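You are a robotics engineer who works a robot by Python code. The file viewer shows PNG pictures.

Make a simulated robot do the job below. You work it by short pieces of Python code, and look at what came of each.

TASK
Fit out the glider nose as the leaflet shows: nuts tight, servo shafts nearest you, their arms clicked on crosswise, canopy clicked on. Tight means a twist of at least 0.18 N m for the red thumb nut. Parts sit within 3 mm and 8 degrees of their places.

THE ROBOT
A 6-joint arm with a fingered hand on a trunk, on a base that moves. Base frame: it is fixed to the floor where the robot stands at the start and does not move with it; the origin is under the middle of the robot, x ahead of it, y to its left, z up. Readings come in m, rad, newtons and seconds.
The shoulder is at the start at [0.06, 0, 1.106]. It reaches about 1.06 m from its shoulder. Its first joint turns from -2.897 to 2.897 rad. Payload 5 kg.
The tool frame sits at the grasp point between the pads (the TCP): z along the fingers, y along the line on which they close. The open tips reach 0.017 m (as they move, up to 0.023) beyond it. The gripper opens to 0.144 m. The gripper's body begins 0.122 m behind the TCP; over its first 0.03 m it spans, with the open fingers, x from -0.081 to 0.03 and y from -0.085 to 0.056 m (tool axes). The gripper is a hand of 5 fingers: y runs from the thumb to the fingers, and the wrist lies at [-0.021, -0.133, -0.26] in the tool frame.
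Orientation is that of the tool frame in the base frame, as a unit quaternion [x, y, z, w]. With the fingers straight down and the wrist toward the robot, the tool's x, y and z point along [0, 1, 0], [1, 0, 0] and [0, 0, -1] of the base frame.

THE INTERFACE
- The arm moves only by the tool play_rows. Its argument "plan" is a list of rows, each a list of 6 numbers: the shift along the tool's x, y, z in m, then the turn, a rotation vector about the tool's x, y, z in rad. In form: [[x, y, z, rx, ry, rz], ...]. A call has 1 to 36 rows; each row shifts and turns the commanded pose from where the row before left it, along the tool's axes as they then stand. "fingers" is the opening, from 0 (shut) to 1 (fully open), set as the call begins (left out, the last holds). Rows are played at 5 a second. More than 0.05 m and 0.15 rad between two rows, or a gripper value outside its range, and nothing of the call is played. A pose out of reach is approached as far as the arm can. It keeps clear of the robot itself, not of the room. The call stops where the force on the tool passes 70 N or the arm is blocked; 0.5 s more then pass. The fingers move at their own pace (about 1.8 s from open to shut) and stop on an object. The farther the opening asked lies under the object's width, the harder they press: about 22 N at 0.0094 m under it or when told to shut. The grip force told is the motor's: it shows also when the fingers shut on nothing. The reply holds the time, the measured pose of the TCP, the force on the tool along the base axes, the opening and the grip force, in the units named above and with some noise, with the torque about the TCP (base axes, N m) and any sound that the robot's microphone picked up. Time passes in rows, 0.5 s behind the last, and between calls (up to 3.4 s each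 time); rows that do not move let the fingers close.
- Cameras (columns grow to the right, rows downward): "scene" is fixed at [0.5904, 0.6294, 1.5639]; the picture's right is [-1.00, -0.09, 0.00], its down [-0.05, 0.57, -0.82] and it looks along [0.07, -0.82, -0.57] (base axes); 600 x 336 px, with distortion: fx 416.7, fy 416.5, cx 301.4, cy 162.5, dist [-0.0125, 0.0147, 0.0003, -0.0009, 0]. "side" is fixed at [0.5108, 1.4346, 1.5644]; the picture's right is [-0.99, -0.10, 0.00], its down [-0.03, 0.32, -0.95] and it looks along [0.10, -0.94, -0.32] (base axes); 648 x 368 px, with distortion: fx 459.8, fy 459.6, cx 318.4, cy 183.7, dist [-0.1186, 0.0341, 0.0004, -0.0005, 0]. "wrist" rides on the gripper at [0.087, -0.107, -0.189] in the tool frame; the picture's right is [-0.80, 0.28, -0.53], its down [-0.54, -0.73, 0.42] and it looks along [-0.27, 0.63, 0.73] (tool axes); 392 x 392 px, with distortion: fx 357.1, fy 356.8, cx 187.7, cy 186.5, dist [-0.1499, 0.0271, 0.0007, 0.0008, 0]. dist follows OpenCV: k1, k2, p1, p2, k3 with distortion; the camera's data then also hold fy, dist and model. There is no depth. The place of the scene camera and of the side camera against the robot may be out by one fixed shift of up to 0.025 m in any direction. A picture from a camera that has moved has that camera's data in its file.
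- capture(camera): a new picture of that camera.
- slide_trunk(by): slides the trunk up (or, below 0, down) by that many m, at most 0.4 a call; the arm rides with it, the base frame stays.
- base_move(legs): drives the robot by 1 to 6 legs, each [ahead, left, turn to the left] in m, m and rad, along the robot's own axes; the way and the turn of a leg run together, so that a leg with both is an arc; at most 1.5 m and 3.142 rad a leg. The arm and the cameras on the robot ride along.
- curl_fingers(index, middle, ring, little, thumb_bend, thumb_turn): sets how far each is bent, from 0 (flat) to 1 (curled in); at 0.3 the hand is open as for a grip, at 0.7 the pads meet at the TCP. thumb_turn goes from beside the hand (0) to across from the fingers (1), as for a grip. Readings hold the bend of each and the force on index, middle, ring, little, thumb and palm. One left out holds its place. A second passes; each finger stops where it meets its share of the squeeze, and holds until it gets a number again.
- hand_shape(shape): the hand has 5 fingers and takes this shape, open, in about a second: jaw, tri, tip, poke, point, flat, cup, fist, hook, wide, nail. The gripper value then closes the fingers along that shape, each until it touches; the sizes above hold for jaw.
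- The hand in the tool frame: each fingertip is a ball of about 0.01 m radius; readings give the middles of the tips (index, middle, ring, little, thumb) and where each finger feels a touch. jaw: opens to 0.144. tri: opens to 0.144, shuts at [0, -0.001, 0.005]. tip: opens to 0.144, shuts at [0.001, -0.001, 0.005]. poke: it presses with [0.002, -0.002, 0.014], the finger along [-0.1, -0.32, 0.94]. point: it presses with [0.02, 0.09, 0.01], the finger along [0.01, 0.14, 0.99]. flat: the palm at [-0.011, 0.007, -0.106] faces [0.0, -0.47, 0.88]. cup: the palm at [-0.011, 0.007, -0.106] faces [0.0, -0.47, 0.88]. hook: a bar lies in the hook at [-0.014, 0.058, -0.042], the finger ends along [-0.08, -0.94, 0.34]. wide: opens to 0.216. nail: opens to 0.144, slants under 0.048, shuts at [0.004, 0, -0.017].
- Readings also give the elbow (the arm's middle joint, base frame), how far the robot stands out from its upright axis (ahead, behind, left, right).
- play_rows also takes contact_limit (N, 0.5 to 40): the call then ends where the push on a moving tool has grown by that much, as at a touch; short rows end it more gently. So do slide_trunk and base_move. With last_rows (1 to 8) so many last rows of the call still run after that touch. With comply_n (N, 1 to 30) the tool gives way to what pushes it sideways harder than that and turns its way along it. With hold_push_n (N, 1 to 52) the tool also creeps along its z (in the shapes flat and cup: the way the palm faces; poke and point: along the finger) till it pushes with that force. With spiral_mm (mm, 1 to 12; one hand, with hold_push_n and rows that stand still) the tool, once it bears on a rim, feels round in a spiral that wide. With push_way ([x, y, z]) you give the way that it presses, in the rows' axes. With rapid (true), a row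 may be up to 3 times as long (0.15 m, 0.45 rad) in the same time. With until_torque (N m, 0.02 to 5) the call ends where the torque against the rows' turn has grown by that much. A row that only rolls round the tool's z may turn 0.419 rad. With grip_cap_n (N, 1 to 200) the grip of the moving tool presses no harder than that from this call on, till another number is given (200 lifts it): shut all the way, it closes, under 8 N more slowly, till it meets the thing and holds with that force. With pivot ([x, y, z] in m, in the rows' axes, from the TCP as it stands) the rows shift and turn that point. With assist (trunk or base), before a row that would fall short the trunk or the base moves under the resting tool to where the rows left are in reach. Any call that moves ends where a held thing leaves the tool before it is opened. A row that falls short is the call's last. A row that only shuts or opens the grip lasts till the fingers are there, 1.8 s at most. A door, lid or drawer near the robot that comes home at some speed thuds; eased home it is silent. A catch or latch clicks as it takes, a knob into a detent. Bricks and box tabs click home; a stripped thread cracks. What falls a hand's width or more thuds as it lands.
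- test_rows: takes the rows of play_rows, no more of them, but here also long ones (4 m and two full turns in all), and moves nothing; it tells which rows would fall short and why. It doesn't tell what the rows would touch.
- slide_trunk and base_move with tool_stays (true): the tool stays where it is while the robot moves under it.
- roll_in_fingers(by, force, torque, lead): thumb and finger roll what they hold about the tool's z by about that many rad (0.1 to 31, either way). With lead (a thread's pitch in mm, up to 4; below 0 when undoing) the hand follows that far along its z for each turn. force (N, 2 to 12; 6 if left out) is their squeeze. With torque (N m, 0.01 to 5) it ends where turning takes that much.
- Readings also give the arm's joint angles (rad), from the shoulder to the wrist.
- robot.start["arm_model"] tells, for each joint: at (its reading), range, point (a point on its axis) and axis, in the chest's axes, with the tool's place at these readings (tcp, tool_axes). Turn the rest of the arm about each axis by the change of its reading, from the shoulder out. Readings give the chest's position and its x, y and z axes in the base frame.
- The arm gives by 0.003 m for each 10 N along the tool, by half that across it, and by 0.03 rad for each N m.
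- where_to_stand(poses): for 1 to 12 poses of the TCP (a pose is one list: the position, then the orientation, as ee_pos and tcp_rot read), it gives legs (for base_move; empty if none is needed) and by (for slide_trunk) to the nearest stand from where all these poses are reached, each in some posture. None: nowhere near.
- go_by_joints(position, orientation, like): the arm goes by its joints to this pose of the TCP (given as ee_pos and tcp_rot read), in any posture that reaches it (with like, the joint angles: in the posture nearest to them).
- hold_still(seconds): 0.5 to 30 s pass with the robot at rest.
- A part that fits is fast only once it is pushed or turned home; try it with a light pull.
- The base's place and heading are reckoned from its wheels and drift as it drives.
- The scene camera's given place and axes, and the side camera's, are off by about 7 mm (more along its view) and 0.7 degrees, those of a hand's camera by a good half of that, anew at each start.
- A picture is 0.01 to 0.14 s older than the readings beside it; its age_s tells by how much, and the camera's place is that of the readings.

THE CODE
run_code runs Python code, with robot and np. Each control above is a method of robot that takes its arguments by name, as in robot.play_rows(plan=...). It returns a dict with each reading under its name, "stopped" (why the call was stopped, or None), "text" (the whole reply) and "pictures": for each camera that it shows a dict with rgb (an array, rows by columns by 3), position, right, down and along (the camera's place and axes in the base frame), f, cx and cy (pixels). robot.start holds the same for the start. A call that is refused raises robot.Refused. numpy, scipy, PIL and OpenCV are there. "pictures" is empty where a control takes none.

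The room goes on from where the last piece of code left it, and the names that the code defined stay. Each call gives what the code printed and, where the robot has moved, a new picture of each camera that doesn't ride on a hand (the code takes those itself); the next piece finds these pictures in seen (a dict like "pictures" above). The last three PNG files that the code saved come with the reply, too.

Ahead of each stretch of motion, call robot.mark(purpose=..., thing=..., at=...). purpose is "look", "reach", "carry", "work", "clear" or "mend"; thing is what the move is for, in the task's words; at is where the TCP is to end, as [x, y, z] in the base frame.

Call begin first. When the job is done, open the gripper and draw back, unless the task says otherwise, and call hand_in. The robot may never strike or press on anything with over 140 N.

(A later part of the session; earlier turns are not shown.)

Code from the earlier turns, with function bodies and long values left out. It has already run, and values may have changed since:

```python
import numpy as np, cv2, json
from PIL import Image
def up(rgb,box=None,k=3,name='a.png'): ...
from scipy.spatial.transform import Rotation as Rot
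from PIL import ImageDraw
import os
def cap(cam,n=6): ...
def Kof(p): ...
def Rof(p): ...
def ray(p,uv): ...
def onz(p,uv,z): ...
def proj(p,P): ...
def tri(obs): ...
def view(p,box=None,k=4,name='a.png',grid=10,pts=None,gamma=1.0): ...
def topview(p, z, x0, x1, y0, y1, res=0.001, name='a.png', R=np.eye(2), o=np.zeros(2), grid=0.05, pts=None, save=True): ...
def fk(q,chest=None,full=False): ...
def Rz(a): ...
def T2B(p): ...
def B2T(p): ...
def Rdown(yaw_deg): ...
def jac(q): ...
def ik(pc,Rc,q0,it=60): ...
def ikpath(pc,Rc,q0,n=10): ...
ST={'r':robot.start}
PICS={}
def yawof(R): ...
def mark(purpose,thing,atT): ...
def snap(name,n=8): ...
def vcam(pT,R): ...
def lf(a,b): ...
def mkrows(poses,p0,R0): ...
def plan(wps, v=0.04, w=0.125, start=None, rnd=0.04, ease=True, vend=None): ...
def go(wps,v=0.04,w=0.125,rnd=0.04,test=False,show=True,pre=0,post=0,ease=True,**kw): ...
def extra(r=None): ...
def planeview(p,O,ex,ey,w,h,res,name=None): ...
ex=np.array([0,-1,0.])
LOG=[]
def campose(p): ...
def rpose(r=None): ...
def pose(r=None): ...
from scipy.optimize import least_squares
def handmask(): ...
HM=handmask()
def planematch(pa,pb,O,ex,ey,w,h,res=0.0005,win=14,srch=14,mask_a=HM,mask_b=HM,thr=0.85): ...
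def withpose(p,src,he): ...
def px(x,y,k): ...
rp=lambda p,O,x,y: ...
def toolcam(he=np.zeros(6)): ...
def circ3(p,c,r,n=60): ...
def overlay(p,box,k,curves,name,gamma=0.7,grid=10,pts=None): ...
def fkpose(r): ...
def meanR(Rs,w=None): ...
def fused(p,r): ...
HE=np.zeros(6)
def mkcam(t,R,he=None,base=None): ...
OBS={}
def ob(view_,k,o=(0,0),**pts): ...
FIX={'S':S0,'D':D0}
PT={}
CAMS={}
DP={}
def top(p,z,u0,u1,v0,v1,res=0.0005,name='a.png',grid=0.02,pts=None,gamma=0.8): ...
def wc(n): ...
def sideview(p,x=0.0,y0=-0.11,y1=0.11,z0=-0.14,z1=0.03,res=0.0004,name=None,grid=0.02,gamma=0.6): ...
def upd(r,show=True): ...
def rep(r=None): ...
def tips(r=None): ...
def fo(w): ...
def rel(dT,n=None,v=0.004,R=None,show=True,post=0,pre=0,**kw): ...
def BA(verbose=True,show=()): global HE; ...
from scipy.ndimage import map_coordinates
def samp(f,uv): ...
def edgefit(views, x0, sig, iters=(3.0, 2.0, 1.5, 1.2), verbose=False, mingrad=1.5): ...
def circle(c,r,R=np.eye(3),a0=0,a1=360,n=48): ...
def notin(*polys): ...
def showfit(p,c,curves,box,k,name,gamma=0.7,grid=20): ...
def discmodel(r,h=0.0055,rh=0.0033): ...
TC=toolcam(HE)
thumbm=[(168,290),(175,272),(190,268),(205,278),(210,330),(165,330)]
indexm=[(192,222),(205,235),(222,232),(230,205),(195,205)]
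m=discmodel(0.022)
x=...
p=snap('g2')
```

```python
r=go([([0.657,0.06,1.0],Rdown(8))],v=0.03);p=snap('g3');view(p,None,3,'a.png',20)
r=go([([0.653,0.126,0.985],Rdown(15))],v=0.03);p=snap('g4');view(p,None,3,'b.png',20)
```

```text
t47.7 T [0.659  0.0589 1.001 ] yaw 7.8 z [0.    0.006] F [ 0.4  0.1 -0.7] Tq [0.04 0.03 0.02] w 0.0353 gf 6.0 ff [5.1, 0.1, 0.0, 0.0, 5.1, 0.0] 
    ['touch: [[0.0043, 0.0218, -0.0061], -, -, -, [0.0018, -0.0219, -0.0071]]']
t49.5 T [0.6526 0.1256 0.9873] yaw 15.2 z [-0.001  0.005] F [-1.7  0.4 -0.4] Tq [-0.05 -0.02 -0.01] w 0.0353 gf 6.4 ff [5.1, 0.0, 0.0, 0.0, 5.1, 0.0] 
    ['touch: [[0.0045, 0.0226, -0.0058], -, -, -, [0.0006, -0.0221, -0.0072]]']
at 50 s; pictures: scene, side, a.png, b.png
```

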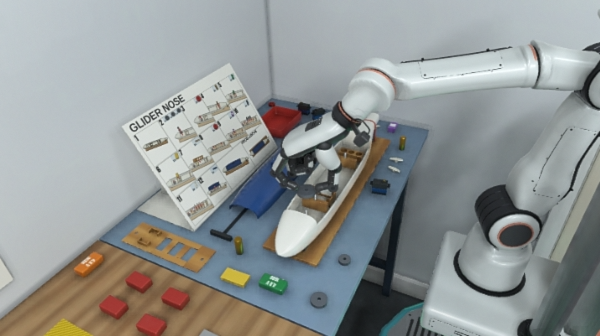

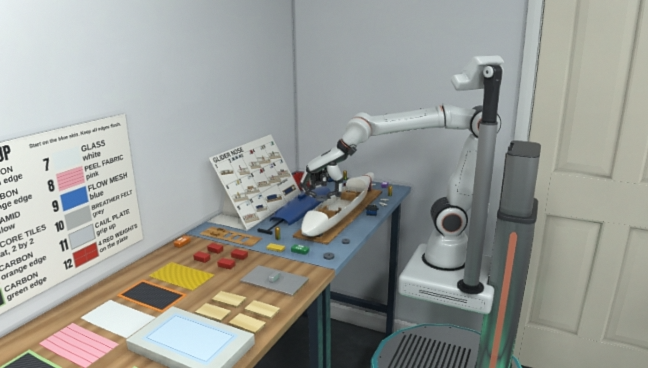

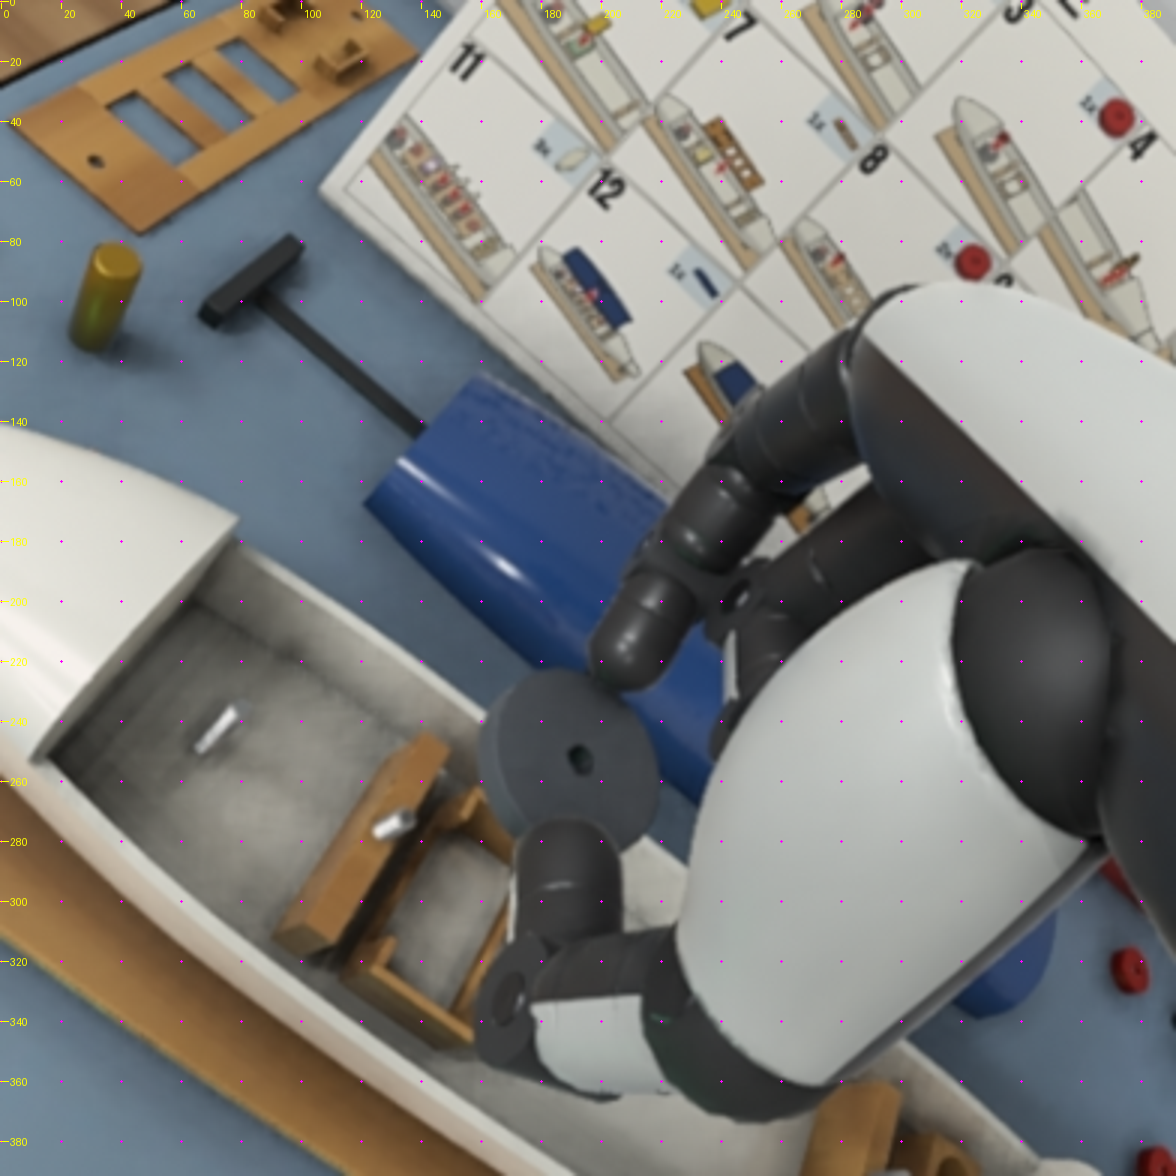

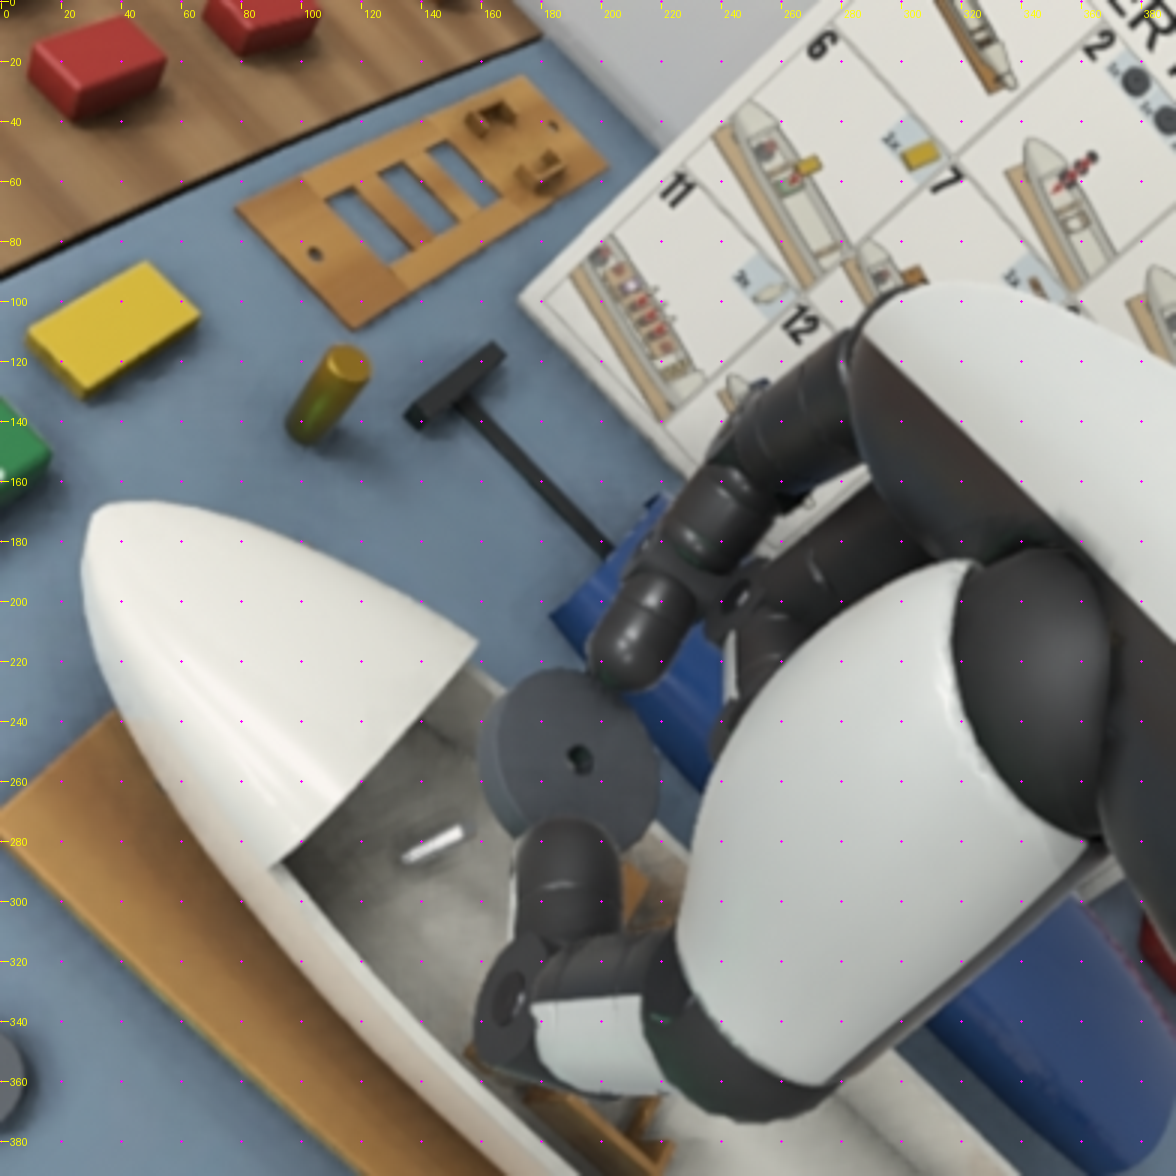

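```python
def sheet(items,name='a.png',h=12,k=10,cols=6,gamma=0.8):
    tiles=[]
    for lab,v,uv in items:
        p=FIX[v] if v in FIX else PICS[v];s=(np.arange(2*h*k)-h*k+0.5)/k;X,Y=np.meshgrid(uv[0]+s,uv[1]+s)
        im=cv2.remap(p['rgbf'],X.astype(np.float32),Y.astype(np.float32),cv2.INTER_CUBIC);lo,hi=np.percentile(im,[0.5,99.8]);im=np.clip((im-lo*0.8)/(hi-lo*0.8+1),0,1)**gamma*255
        im=Image.fromarray(im.astype(np.uint8));d=ImageDraw.Draw(im);c=h*k
        for a,b in((-1,0),(1,0),(0,1),(0,-1)): d.line([(c+3*a,c+3*b),(c+12*a,c+12*b)],fill=(0,255,0))
        d.text((3,3),'%s %s %.1f,%.1f'%(lab,v,*uv),fill=(255,0,255));d.rectangle([0,0,2*c-1,2*c-1],outline=(0,0,0));tiles.append(np.array(im))
    while len(tiles)%cols: tiles.append(tiles[0]*0)
    Image.fromarray(np.vstack([np.hstack(tiles[i:i+cols]) for i in range(0,len(tiles),cols)])).save(name)
ob('g1',3,h1=(191,840),h2=(151,914),h3=(109,992),lBR=(411,413),hb1=(172,778),hb2=(257,826),hb3=(134,1065),hb4=(38,1015),lF=(281,46))
ob('g2',3,studF=(131,690),lBL=(71,65),nut2=(1053,1004),h1=(780,1158),ff1=(171,602),ff2=(196,617),ff3=(50,826),ff4=(29,810),bb1=(230,655),bb2=(339,722),bb3=(236,929),bb4=(105,854),lF=(729,296),can1=(127,382))
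ob('g3',3,studN=(235,711),studNb=(200,749),studF=(409,819),studFb=(380,831),lBL=(319,190),trC1=(141,234),trC2=(6,116),trH1=(95,161),trH2=(357,16),trC4=(422,52),slugA=(117,260),nut1=(1137,969),ff1=(425,733),ff2=(451,749),ff3=(304,940),ff4=(281,922),can1=(363,501),hood1=(31,762))
ob('g4',3,studN=(461,833),studNb=(407,857),lBL=(517,298),trC1=(354,329),trC2=(234,208),trC3=(521,74),trC4=(610,167),trH1=(315,254),trH2=(553,125),slugA=(348,365),foam1=(201,314),foam2=(85,388),foam3=(26,330),foam4=(146,261),can1=(550,617),hood1=(270,866))
ob('l1',3,lF=(647,730));ob('l2',2.5,lF=(208,377))
sheet([(n,v,OBS[v,n]) for n in('studN','studNb','studF','studFb','ff1','ff4','hood1') for v in('S','w1','g2','g3','g4') if (v,n) in OBS],'a.png')
```

```text
at 50 s; pictures: a.png
```

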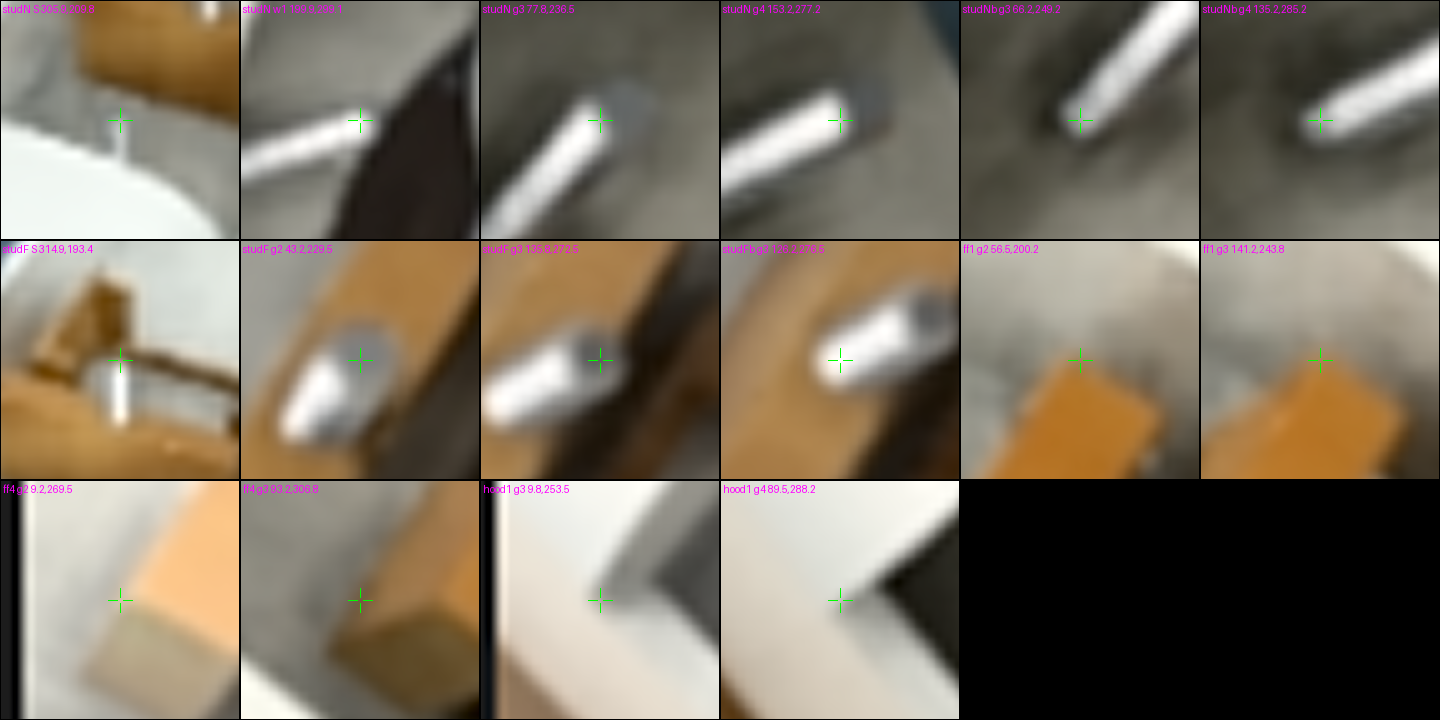

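```python
def seto(v,n,u,w): OBS[v,n]=np.array([u,w],float)
seto('g3','studN',80.1,235.1);seto('g4','studN',155.7,276.3);seto('S','studN',305.9,209.0);del OBS['w1','studN']
seto('g2','studF',43.3,229.2);seto('g3','studF',135.0,272.2);seto('S','studF',314.9,192.7);seto('g3','ff4',100.7,306.8);del OBS['g3','ff3']
seto('g3','studNb',66.8,248.9);seto('g4','studNb',135.8,285.1)
for n in ('h1','h2','studR'): PT.pop(n,None)
ZC={'discL':(0.8708,0.0007),'discM':(0.871,0.0015),'discS':(0.871,0.0015),'lBL':(0.864,0.003),'trC1':(0.866,0.002),'trC3':(0.866,0.002),'tabFR':(0.863,0.002)}
L_=np.array([PT[n] for n in PT if n.startswith('m')]);c_=L_.mean(0);nrm=np.linalg.svd(L_-c_)[2][2];eyL=np.cross(nrm,ex);eyL*=-np.sign(eyL[2]);exL=np.cross(eyL,nrm);exL*=-np.sign(exL[1])
TL=PT['lBL']-0.31*eyL;TL-=nrm*((TL-c_)@nrm)
def cv(n): return CAMS[n] if n in CAMS else wc(n)
HM2=HM.copy();cv2.circle(HM2,(188,255),42,0,-1)
def addmatch(a,b,nmax=10):
    m=planematch(cv(a),cv(b),TL,exL,eyL,0.44,0.33,srch=10,thr=0.85,mask_a=HM2,mask_b=HM2)
    for i,(ua,ub) in enumerate(m[:nmax]): OBS[a,'m%s%s%d'%(a,b,i)]=ua;OBS[b,'m%s%s%d'%(a,b,i)]=ub
    return len(m)
print([addmatch(a,b) for a,b in(('g1','l2'),('g1','a1'),('g2','l2'),('g2','l1'),('g3','l1'),('g3','g2'),('g4','g3'),('g4','w1'))])
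BA(False,show=('studN','studNb','studF','ff1','ff2','ff4','hood1','h1','h2','h3','nut1','nut2','slugA','trH1','trH2','trC1','trC2','trC3','trC4','foam1','foam2','foam3','foam4','discM','discS','can1'))
for v in('g1','g2','g3','g4'): print(v,DP[v])
```

```text
[29, 24, 56, 34, 60, 40, 34, 31]
HE [ 0.0082 -0.0106 -0.0108 -0.0016  0.0068 -0.0041] sd [0.0008 0.0009 0.0011 0.0018 0.0017 0.0015] chi2 434.8 dof 256
   can1 [0.7869 0.1327 0.8657] [1.9 1.1 2.4] 
  discM [0.5448 0.2956 0.8708] [1.1 1.1 1.2] 
  discS [0.5367 0.1728 0.8708] [1.  1.2 1.2] 
    ff1 [0.6926 0.0749 0.9205] [1.6 1.2 2.9] 
    ff2 [0.6895 0.067  0.9272] [1.5 1.3 2.8] 
    ff4 [0.6215 0.0767 0.9268] [1.1 1.1 2.7] 
  foam1 [0.7624 0.3062 0.8721] [1.3 1.1 1.4] 
  foam2 [0.7049 0.3043 0.8723] [1.2 1.1 1.3] 
  foam3 [0.7029 0.3323 0.873 ] [1.1 1.1 1.3] 
  foam4 [0.7613 0.3347 0.872 ] [1.2 1.1 1.3] 
     h1 [ 0.6774 -0.1813  0.9144] [0.9 1.1 1.4] {'S': 0.3, 'g1': 0.1, 'g2': 42.6, 'w1': 1.2}
     h2 [ 0.6543 -0.1811  0.9157] [0.9 1.  1.3] 
     h3 [ 0.6318 -0.1812  0.9141] [0.9 1.1 2. ] 
  hood1 [0.6137 0.156  0.9241] [1.3 1.  3. ] 
   nut1 [ 0.8677 -0.3391  0.8743] [1.1 1.4 1.4] 
   nut2 [ 0.7712 -0.3781  0.8738] [0.9 1.5 1.5] 
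  slugA [0.7665 0.2503 0.9065] [1.1 1.  1.1] 
  studF [0.6545 0.0717 0.9445] [1.  1.  1.7] 
  studN [0.6551 0.1235 0.9347] [1.  1.  1.6] 
 studNb [0.6558 0.1238 0.8958] [1.5 1.3 3.4] 
   trC1 [0.8202 0.2707 0.8641] [1.2 1.1 1.1] 
   trC2 [0.8186 0.3418 0.8656] [1.3 1.2 1.3] {'S': 0.2, 'g3': 1.1, 'g4': 0.7, 'w1': 0.2}
   trC3 [1.0469 0.3397 0.8668] [1.7 1.4 1.3] 
   trC4 [1.0489 0.2685 0.8648] [1.8 1.3 1.5] 
   trH1 [0.8327 0.3066 0.8656] [1.3 1.1 1.3] 
   trH2 [1.0339 0.3046 0.8662] [1.8 1.3 1.5] 
g1 [ 0.0002 -0.0001  0.     -0.0001 -0.0001 -0.0001]
g2 [ 0.0004  0.0003 -0.0003  0.0003 -0.0001  0.0003]
g3 [ 0.0002 -0.0002 -0.0004 -0.0003  0.0007  0.0017]
g4 [ 0.0004  0.0001  0.0002  0.0005 -0.0001 -0.0005]
at 50 s; pictures: none, as the robot has not moved
```

```python
OBS['g2','h3']=OBS.pop(('g2','h1'));BA(False,show=('studN','studNb','studF','h1','h2','h3'))
TC=toolcam(HE)
m=discmodel(0.022);xd,tg=edgefit([(PICS['g4'],TC,m,notin(thumbm,indexm))],[0.0029,-0.0014,-0.0119,0.03,0,0.008],[.005,.005,.005,.3,.3,.0003],verbose=True)
def truepose(n):
    t,R=fused(PICS[n],PICS[n]['r'])
    if n in DP: return t+DP[n][:3],Rot.from_rotvec(DP[n][3:]).as_matrix()@R
    return t,R
hole=xd[:3]+Rot.from_rotvec([xd[3],xd[4],0]).as_matrix()[:,2]*0.008;print('hole bottom in tool',hole)
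ST['pose']=truepose('g4')
Rg=Rdown(15)
def tcp_for(ptT,off,R): return np.array(ptT)-B2T(R@np.array(off))
tg_=tcp_for(PT['studN']+[0,0,0.012],hole,Rg);print(tg_)
mark('carry','large ballast disc',tg_-[0,0,0.024])
r=go([(tg_+[0,0,0.02],Rg),(tg_,None)],v=0.012,rnd=0.01)
p=snap('g5');c=wc('g5');overlay(p,(130,210,240,320),8,[proj(c,T2B(PT['studNb'])[None]),proj(c,circle(T2B(PT['studNb']),0.0027,n=16))],'a.png',grid=20)
view(cap('scene',8),(270,170,350,240),10,'b.png',gamma=0.7)
```

```text
HE [ 0.0083 -0.0105 -0.0107 -0.0019  0.0075 -0.0034] sd [0.0008 0.0009 0.0011 0.0018 0.0016 0.0015] chi2 118.6 dof 256
     h1 [ 0.6783 -0.1811  0.9145] [0.9 1.1 1.4] 
     h2 [ 0.6548 -0.1809  0.9158] [0.8 1.  1.3] 
     h3 [ 0.6327 -0.181   0.9141] [0.8 1.1 1.4] 
  studF [0.6543 0.0718 0.9445] [1.  1.  1.7] 
  studN [0.6552 0.1235 0.9346] [1.  1.  1.6] 
 studNb [0.6559 0.1238 0.8957] [1.5 1.3 3.4] 
fit [ 0.0023 -0.0005 -0.0107  0.0586  0.0155  0.0084] sd [0.0003 0.0005 0.0007 0.0108 0.0099 0.0002] n 69 med px 0.18959329792318444
hole bottom in tool [ 0.0024 -0.001  -0.0027]
[0.6568 0.1214 0.9439]
t51.0 T [0.655  0.1222 0.9427] yaw 15.2 z [ 0.002 -0.006] F [-0.8  0.4 -1.4] Tq [-0.01 -0.01  0.01] w 0.0353 gf 6.0 ff [4.9, 0.0, 0.0, 0.0, 5.1, 0.1] 
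    ['touch: [[0.0038, 0.0219, -0.0062], -, -, -, [0.0012, -0.0222, -0.0063]]']
at 51 s; pictures: scene, side, a.png, b.png
```

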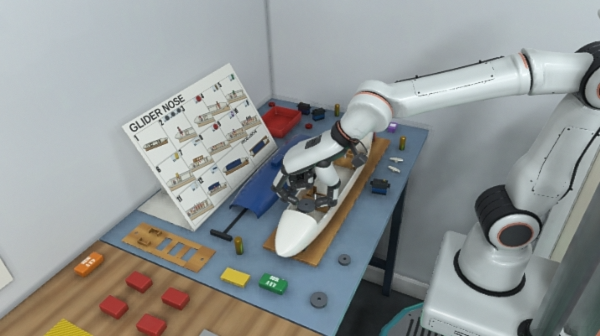

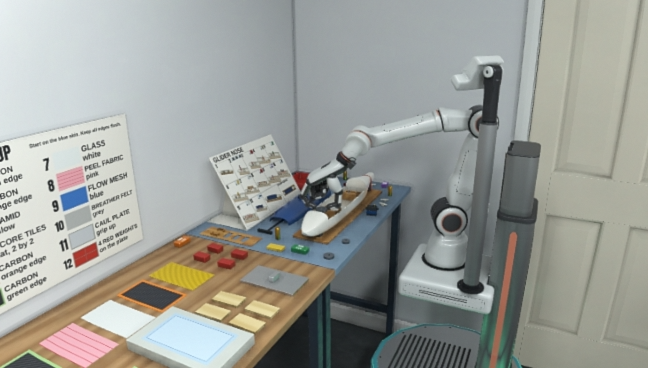

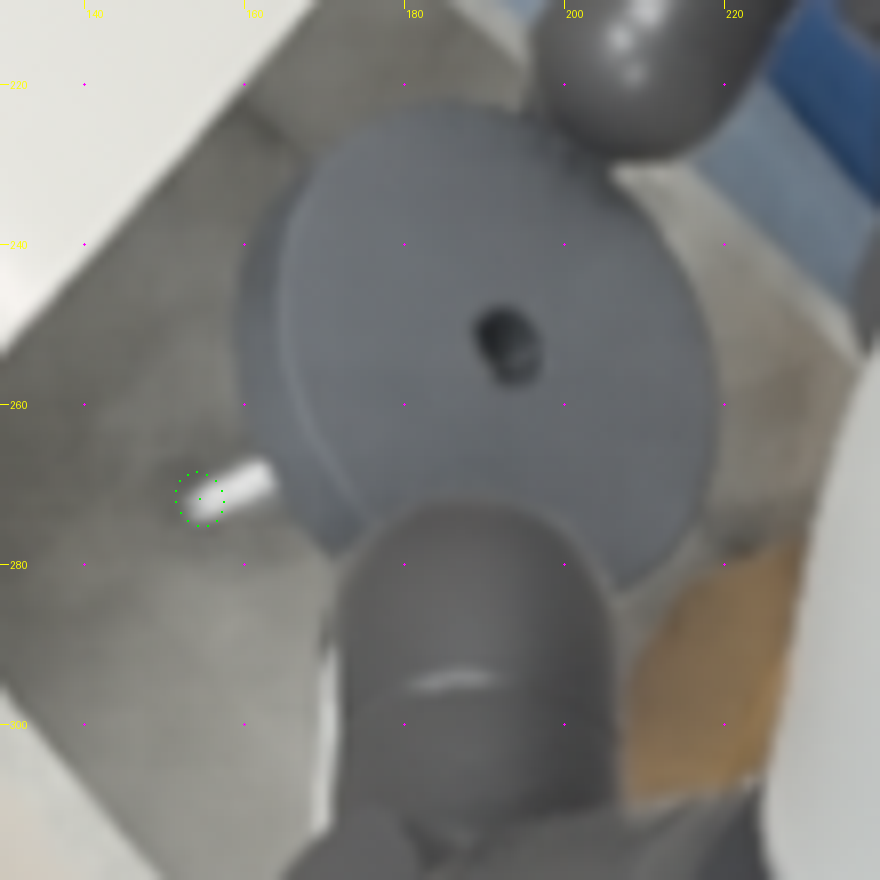

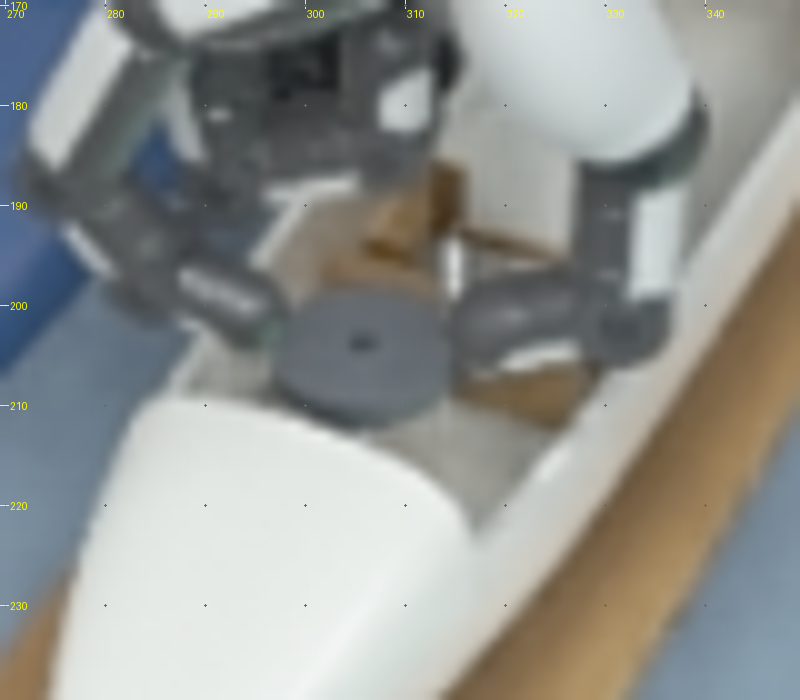

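```python
def scn(n=12):
    p=cap('scene',n);q=dict(CAMS['S']);q['rgb']=p['rgb'];q['rgbf']=p['rgbf'];return q
def blob(p,uv,r=3,dark=True,ch=None):
    g=p['rgbf'].mean(2) if ch is None else p['rgbf']@np.array(ch,float);uv=np.array(uv,float)
    for i in range(4):
        s=np.arange(-r-1,r+1.01,0.25);X,Y=np.meshgrid(s,s);I=map_coordinates(g,[uv[1]+Y,uv[0]+X],order=3);D=np.hypot(X,Y)
        bg=np.median(I[(D>r)&(D<r+1)]);w=((bg-I) if dark else (I-bg))*(D<=r);w=np.clip(w,0,None);w=np.clip(w,0.3*w.max(),0.6*w.max())-0.3*w.max()
        uv=uv+np.array([(w*X).sum(),(w*Y).sum()])/w.sum()
    return uv
Sn=scn();us=blob(Sn,(305.7,203.8),2.5);g5=wc('g5')
xd,tg=edgefit([(g5,TC,m,notin(thumbm,indexm))],xd,[.005,.005,.005,.3,.3,.0003],verbose=True)
uw=proj(TC,xd[:3])[0];print(us,uw)
X,e=tri([(Sn,us),(g5,uw)]);t,R=pose();print('tri',B2T(X),e,'model',B2T(t+R@xd[:3]),'stud',PT['studN'])
print('stud in S',proj(CAMS['S'],T2B(PT['studN'])),OBS['S','studN'])
print('stud base seen at z',B2T(onz(g5,(155.0,271.8),PT['studNb'][2])))
for a,b,c in LOG[-14:]: print((1000*B2T(a[0]-b[0])).round(1),(1000*B2T(c[0]-b[0])).round(1),Rot.from_matrix(a[1]@b[1].T).as_rotvec().round(4))
```

```text
fit [ 0.0024 -0.0005 -0.0103  0.0389 -0.01    0.0079] sd [0.0003 0.0005 0.0007 0.0122 0.0098 0.0002] n 69 med px 0.17706918834020122
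[305.8056 203.7899] [193.2491 252.8626]
tri [0.6548 0.1241 0.9515] [0.0001, 0.0001] model [0.6539 0.1245 0.9529] stud [0.6552 0.1235 0.9346]
stud in S [[305.8553 209.07  ]] [305.9 209. ]
stud base seen at z [0.6562 0.1235 0.8957]
[ 0.7 -0.9 -0.6] [ 0.3 -2.3 -0.9] [ 0.0003 -0.002   0.0015]
[ 0.3 -0.5  0.5] [ 0.7 -1.8 -0.1] [ 0.     -0.0015  0.002 ]
[-0.9 -1.7 -1.4] [ 0.2 -3.2 -0.3] [ 0.0005 -0.002  -0.0014]
[-0.5  0.8  0.1] [-0.  -1.6 -0.7] [ 0.0005 -0.0015 -0.0023]
[-0.7  0.7 -0. ] [ 0.5 -1.5 -0.2] [ 0.0015 -0.0004 -0.0017]
[ 0.2  0.2 -0.4] [ 0.2 -0.6  0.6] [-0.0007  0.0011  0.0013]
[ 0.2  0.7 -0.3] [ 0.5 -1.   0.1] [ 0.0023 -0.004   0.0009]
[ 0.8 -0.2  0.2] [ 0.6 -2.   0.3] [ 0.0028 -0.0014  0.0025]
[-0.4  0.2 -1.1] [ 0.2 -1.4 -1.7] [-0.0008  0.0001  0.0002]
[ 1.5 -1.3  0.6] [ 1.3 -1.6 -0.4] [ 0.0012 -0.0008  0.0046]
[ 0.8 -0.6 -1. ] [-0.5 -2.  -1.4] [ 0.0023 -0.0011  0.0014]
[1.  1.  0.1] [-0.3 -1.6 -0.9] [ 0.0002 -0.0026 -0.0006]
[0.8 0.1 0.2] [ 0.1 -2.1  0.4] [0.0019 0.0002 0.0015]
[ 0.9 -0.6  0.9] [ 0.2 -2.3 -0.7] [-0.0036  0.0001 -0.001 ]
at 51 s; pictures: none, as the robot has not moved
```

```python
def fused(p,r):
    a,A=campose(p);b,B=rpose(r);c,C=fkpose(r);c=c-T2B([0.0001,-0.0017,-0.0003])
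    return (a+b+c)/3,meanR([A,B,C],[1,1,0.5])
def relpath(ds,show=True,post=0,pre=0,**kw):
    p0,R0=pose();rows=[[0.]*6]*pre+[[float(x) for x in np.r_[R0.T@T2B(d),0,0,0]] for d in ds]+[[0.]*6]*post
    return upd(robot.play_rows(plan=rows,**kw),show)
r=relpath([[0.0008,-0.0006,-0.003]]+[[0,0,-0.002]]*10,contact_limit=2.5)
p=snap('g6');view(p,(130,210,240,320),8,'a.png',20,gamma=0.7)
view(cap('scene',8),(270,170,350,240),10,'b.png',gamma=0.7)
```

```text
t54.1 T [0.6576 0.1219 0.9187] yaw 15.2 z [ 0.002 -0.005] F [-0.1 -1.2  0.6] Tq [ 0.02  0.02 -0.01] w 0.0351 gf 5.9 ff [4.6, 0.0, 0.0, 0.0, 5.5, 0.0] STOP:stopped in row 11: the force on the tool changed by as much as was asked; the commanded pose now lies on the row's line, as far along as the tool got
    ['touch: [[0.0043, 0.0222, -0.0057], -, -, -, [-0.0002, -0.0212, -0.0072]]', "stopped in row 11: the force on the tool changed by as much as was asked; the commanded pose now lies on the row's line, as far along as the tool got"]
at 54 s; pictures: scene, side, a.png, b.png
```

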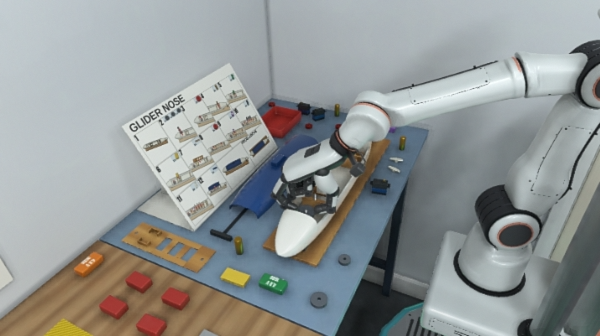

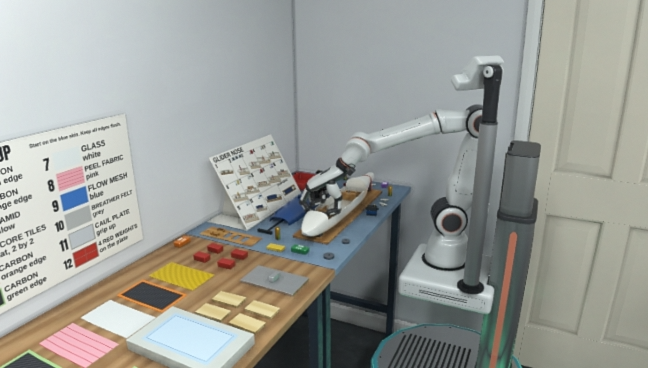

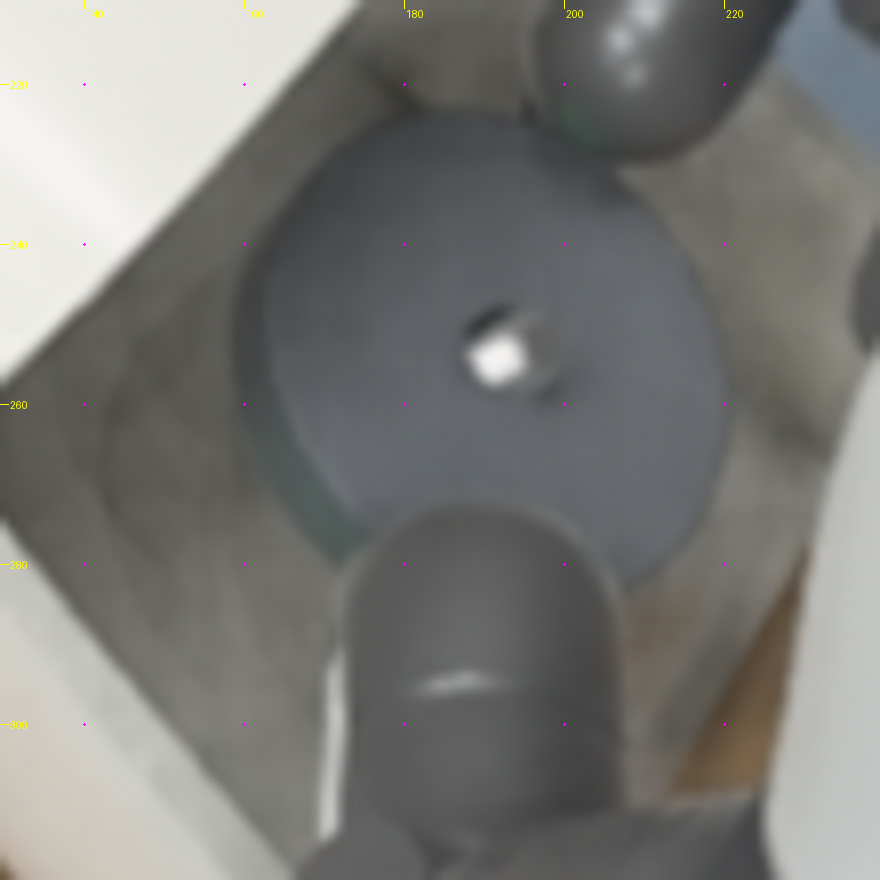

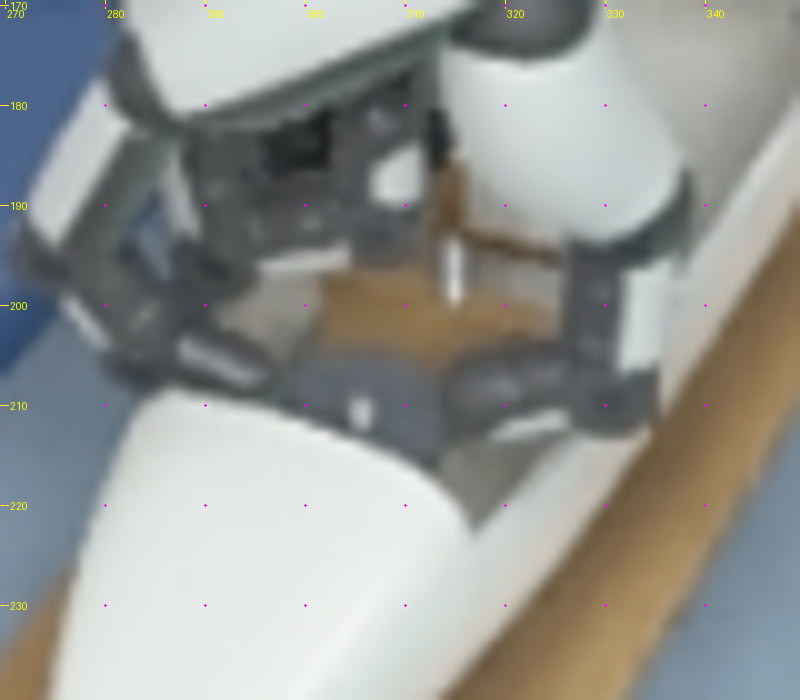

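```python
mark('clear','large ballast disc',[0.655,0.125,0.99])
r=relpath([[0,0,0.0005],[0,0,0.0005],[0,0,0.002],[0,0,0.006],[0,0,0.015],[0,0,0.02],[0,0,0.02],[0,0,0.008]],pre=2,fingers=fo(0.046))
p=snap('g7');view(p,(90,200,240,350),6,'a.png',20,gamma=0.7)
mark('reach','middle ballast disc',[0.545,0.2956,0.856])
r=go([([0.60,0.22,0.995],Rdown(15)),([0.548,0.29,0.94],Rdown(15)),([0.546,0.294,0.895],None)],v=0.035);tips()
p=snap('m1');top('m1',0.871,0.49,0.62,0.23,0.36,0.0002,'b.png',grid=0.01);view(p,None,2.5,'c.png',20)
```

```text
t57.3 T [0.6568 0.1225 0.9887] yaw 15.2 z [ 0.004 -0.006] F [-0.4 -0.3  0. ] Tq [-0.02  0.02  0.  ] w 0.044 gf 0.0 ff [0.0, 0.1, 0.0, 0.1, 0.1, 0.1] 
t59.6 T [0.5458 0.2945 0.8987] yaw 14.8 z [-0.002 -0.003] F [0.2 0.6 0.3] Tq [-0.03 -0.04  0.01] w 0.044 gf 0.0 ff [0.0, 0.0, 0.1, 0.1, 0.0, 0.1] 
tips [0.0015, 0.0332, -0.0153] [0.0021, -0.0344, -0.0183] mid [-0.0122, -0.0052, -0.0671]
at 60 s; pictures: scene, side, a.png, b.png, c.png
```

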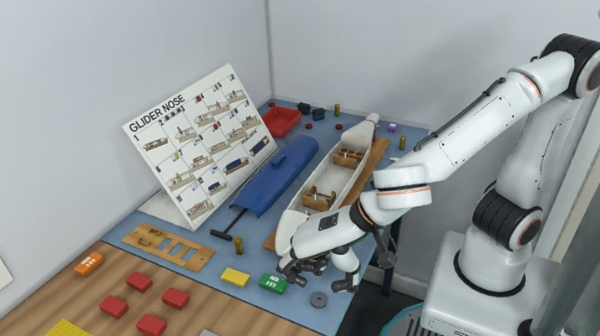

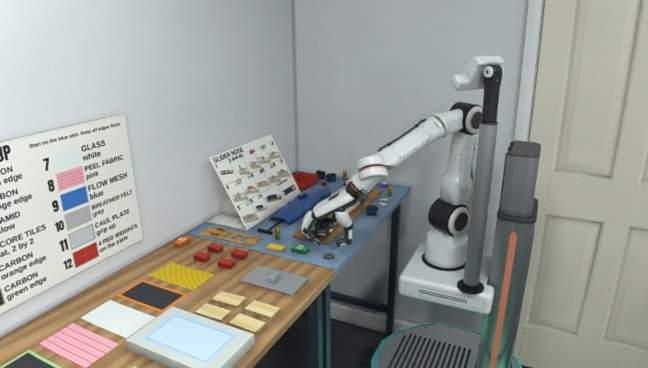

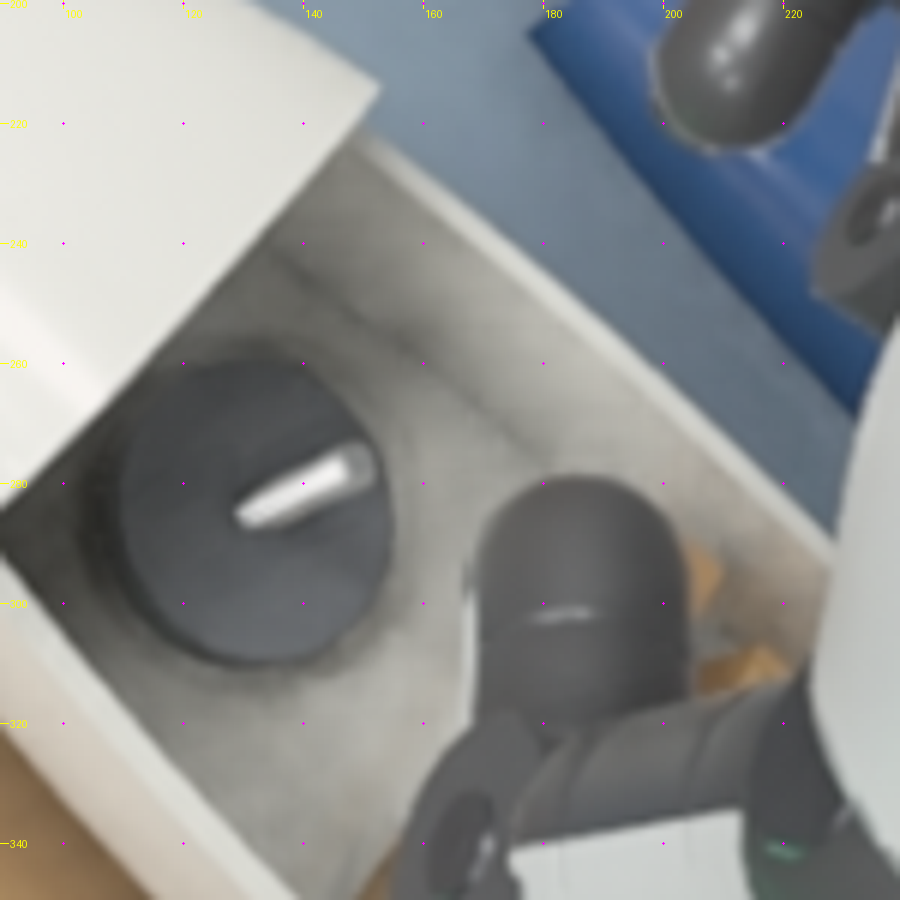

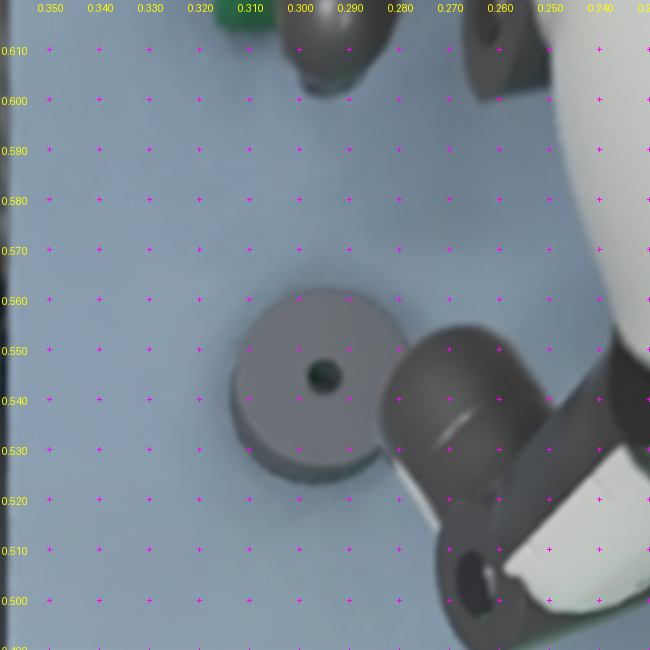

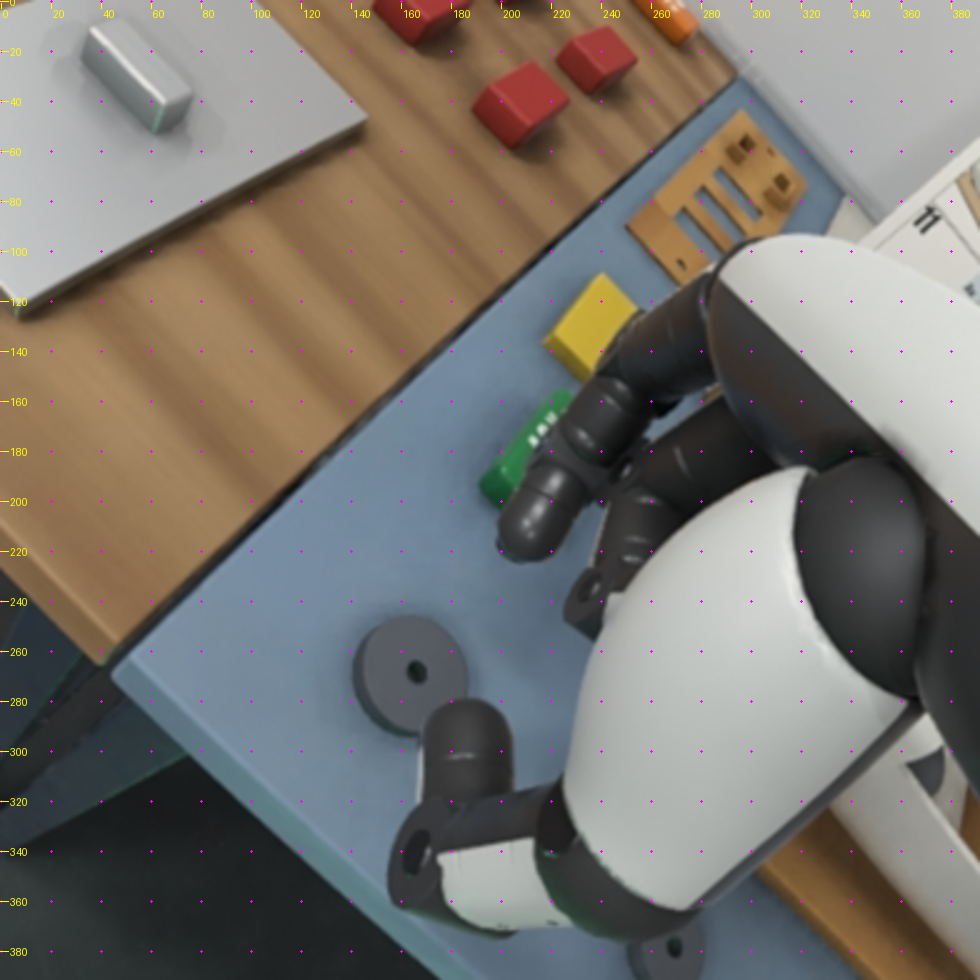

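```python
ZT=0.863
def nailpick(uv,R,off=(0.0028,-0.0008),cap_=6,ztouch=0.857,lift=0.012,push=3,nclose=6):
    t=tcp_for([uv[0],uv[1],0],[off[0],off[1],0],R)
    go([([t[0],t[1],ztouch+0.016],R),([t[0],t[1],ztouch+0.006],R)],v=0.012,rnd=0.005,show=False)
    p,_=pose();e=t[:2]-B2T(p)[:2]
    r=relpath([[e[0]*.7,e[1]*.7,-0.002]]+[[0,0,-0.002]]*6,contact_limit=3);tips()
    r=upd(robot.play_rows(plan=[[0.]*6]*3,hold_push_n=push))
    r=upd(robot.play_rows(plan=[[0.]*6]*nclose,hold_push_n=push,fingers=0.0,grip_cap_n=cap_));tips()
    if lift: r=relpath([[0,0,0.004],[0,0,0.004],[0,0,0.006],[0,0,0.008],[0,0,0.008]]);tips()
    return r
r=nailpick((0.5447,0.295),Rdown(15))
p=snap('m2');mM=discmodel(0.018);thumbm2=[(168,285),(175,266),(190,262),(207,272),(212,330),(165,330)];indexm2=[(190,225),(203,242),(222,236),(230,205),(195,205)]
xd,tg=edgefit([(p,TC,mM,notin(thumbm2,indexm2))],[0.003,-0.001,-0.0115,0.0,0,0.008],[.005,.005,.005,.3,.3,.0003],verbose=True)
showfit(p,TC,mM(xd),(150,210,240,300),8,'a.png')
```

```text
t62.8 T [0.5484 0.2932 0.8552] yaw 14.9 z [0.002 0.007] F [ 0.4 -0.7  1.5] Tq [ 0.04 -0.    0.01] w 0.0438 gf 0.1 ff [1.2, 0.0, 0.0, 0.0, 0.0, 0.1] STOP:stopped in row 6: the force on the tool changed by as much as was asked; the commanded pose now lies on the row's line, as far along as the tool got
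    ['touch: [[0.0065, 0.028, -0.0048], -, -, -, -]', "stopped in row 6: the force on the tool changed by as much as was asked; the commanded pose now lies on the row's line, as far along as the tool got"]
tips [0.0015, 0.0332, -0.0153] [0.0021, -0.0344, -0.0183] mid [-0.0122, -0.0052, -0.0671]
t63.8 T [0.5475 0.2929 0.8546] yaw 14.9 z [0.005 0.01 ] F [-0.2  0.5  3.9] Tq [ 0.01 -0.08  0.  ] w 0.0445 gf 0.0 ff [4.0, 0.0, 0.0, 0.0, 0.1, 0.0] 
    ['mean force: [0.64, -0.19, 2.8]', 'touch: [[0.0073, 0.028, -0.0053], -, -, -, -]']
t66.7 T [0.5477 0.293  0.8543] yaw 15.0 z [0.002 0.008] F [-0.2 -0.3  2.2] Tq [ 0.01 -0.04  0.01] w 0.0302 gf 5.2 ff [5.6, 0.1, 0.1, 0.0, 4.5, 0.1] 
    ['mean force: [0.19, 0.02, 3.22]', 'touch: [[0.0042, 0.0172, -0.0121], -, -, -, [0.004, -0.0196, -0.0135]]']
tips [0.0034, 0.0241, -0.0168] [0.0032, -0.0272, -0.0179] mid [-0.0119, -0.0037, -0.0797]
t68.2 T [0.5474 0.2933 0.8828] yaw 14.9 z [0.001 0.007] F [-0.2 -0.3  0.4] Tq [ 0.04  0.01 -0.02] w 0.0265 gf 2.8 ff [3.2, 0.0, 0.0, 0.0, 3.1, 0.0] 
    ['touch: [[0.0009, 0.0171, -0.0064], -, -, -, [0.0045, -0.0195, -0.0068]]']
tips [0.0032, 0.0231, -0.0158] [0.004, -0.025, -0.0172] mid [-0.0122, -0.0052, -0.0769]
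fit [ 0.0034 -0.0023 -0.0115  0.0708  0.0533  0.0082] sd [0.0004 0.0006 0.001  0.0136 0.0127 0.0002] n 66 med px 0.18657805630246932
at 68 s; pictures: scene, side, a.png
```

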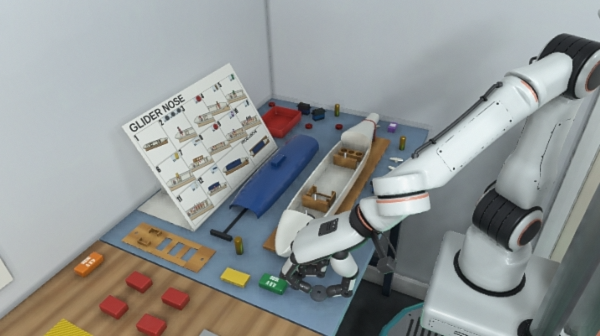

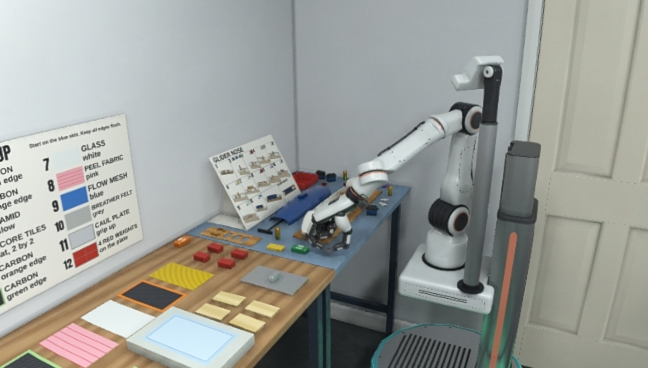

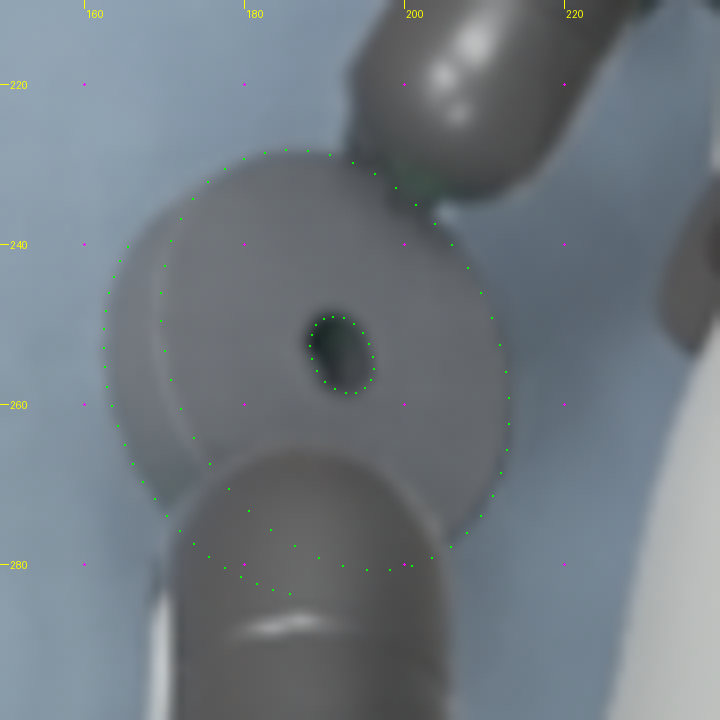

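```python
def discbottom(x): return x[:3]+Rot.from_rotvec([x[3],x[4],0]).as_matrix()[:,2]*0.008
tg_=tcp_for(PT['studN']+[0,0,0.010],discbottom(xd),Rg)
mark('carry','middle ballast disc',tg_-[0,0,0.022])
r=go([([0.555,0.28,0.97],Rg),([0.61,0.18,0.995],None),(tg_+[-0.003,0.003,0.045],None),(tg_,None)],v=0.03,rnd=0.02)
def disccheck(nm,m_,masks):
    global xd
    p=snap(nm);c=wc(nm);xd,tg=edgefit([(p,TC,m_,notin(*masks))],xd,[.005,.005,.005,.3,.3,.0003],verbose=True)
    t,R=pose();Sn=scn();u0=proj(Sn,t+R@xd[:3])[0];us=blob(Sn,u0,2.5);X,e=tri([(Sn,us),(c,proj(TC,xd[:3])[0])])
    d=B2T(R@(discbottom(xd)-xd[:3]))
    print('tri',B2T(X)+d,e,'model',B2T(t+R@xd[:3])+d,'stud',PT['studN'])
    overlay(p,(130,210,240,320),7,[proj(c,circle(T2B(PT['studNb']+[0,0,0.008]),0.0027,n=16))]+[proj(TC,L) for L in m_(xd)],'a.png',grid=20)
    view(Sn,(270,170,350,240),10,'b.png',gamma=0.7,pts=[us])
    return (B2T(X)+B2T(t+R@xd[:3]))/2+d
hb=disccheck('m3',mM,(thumbm2,indexm2))
```

```text
t71.0 T [0.6597 0.1202 0.9422] yaw 15.3 z [-0.004 -0.001] F [-0.7  0.7 -0.3] Tq [-0.04 -0.    0.  ] w 0.0266 gf 3.2 ff [4.6, 0.0, 0.0, 0.0, 4.4, 0.0] 
    ['touch: [[0.0008, 0.0175, -0.0067], -, -, -, [0.0059, -0.0188, -0.0066]]']
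fit [ 0.0035 -0.0018 -0.0102  0.0084  0.0036  0.0081] sd [0.0005 0.0006 0.001  0.0158 0.0123 0.0002] n 65 med px 0.14223919333358345
tri [0.6564 0.1234 0.9447] [0.0003, 0.0003] model [0.657  0.1232 0.9444] stud [0.6552 0.1235 0.9346]
at 71 s; pictures: scene, side, a.png, b.png
```

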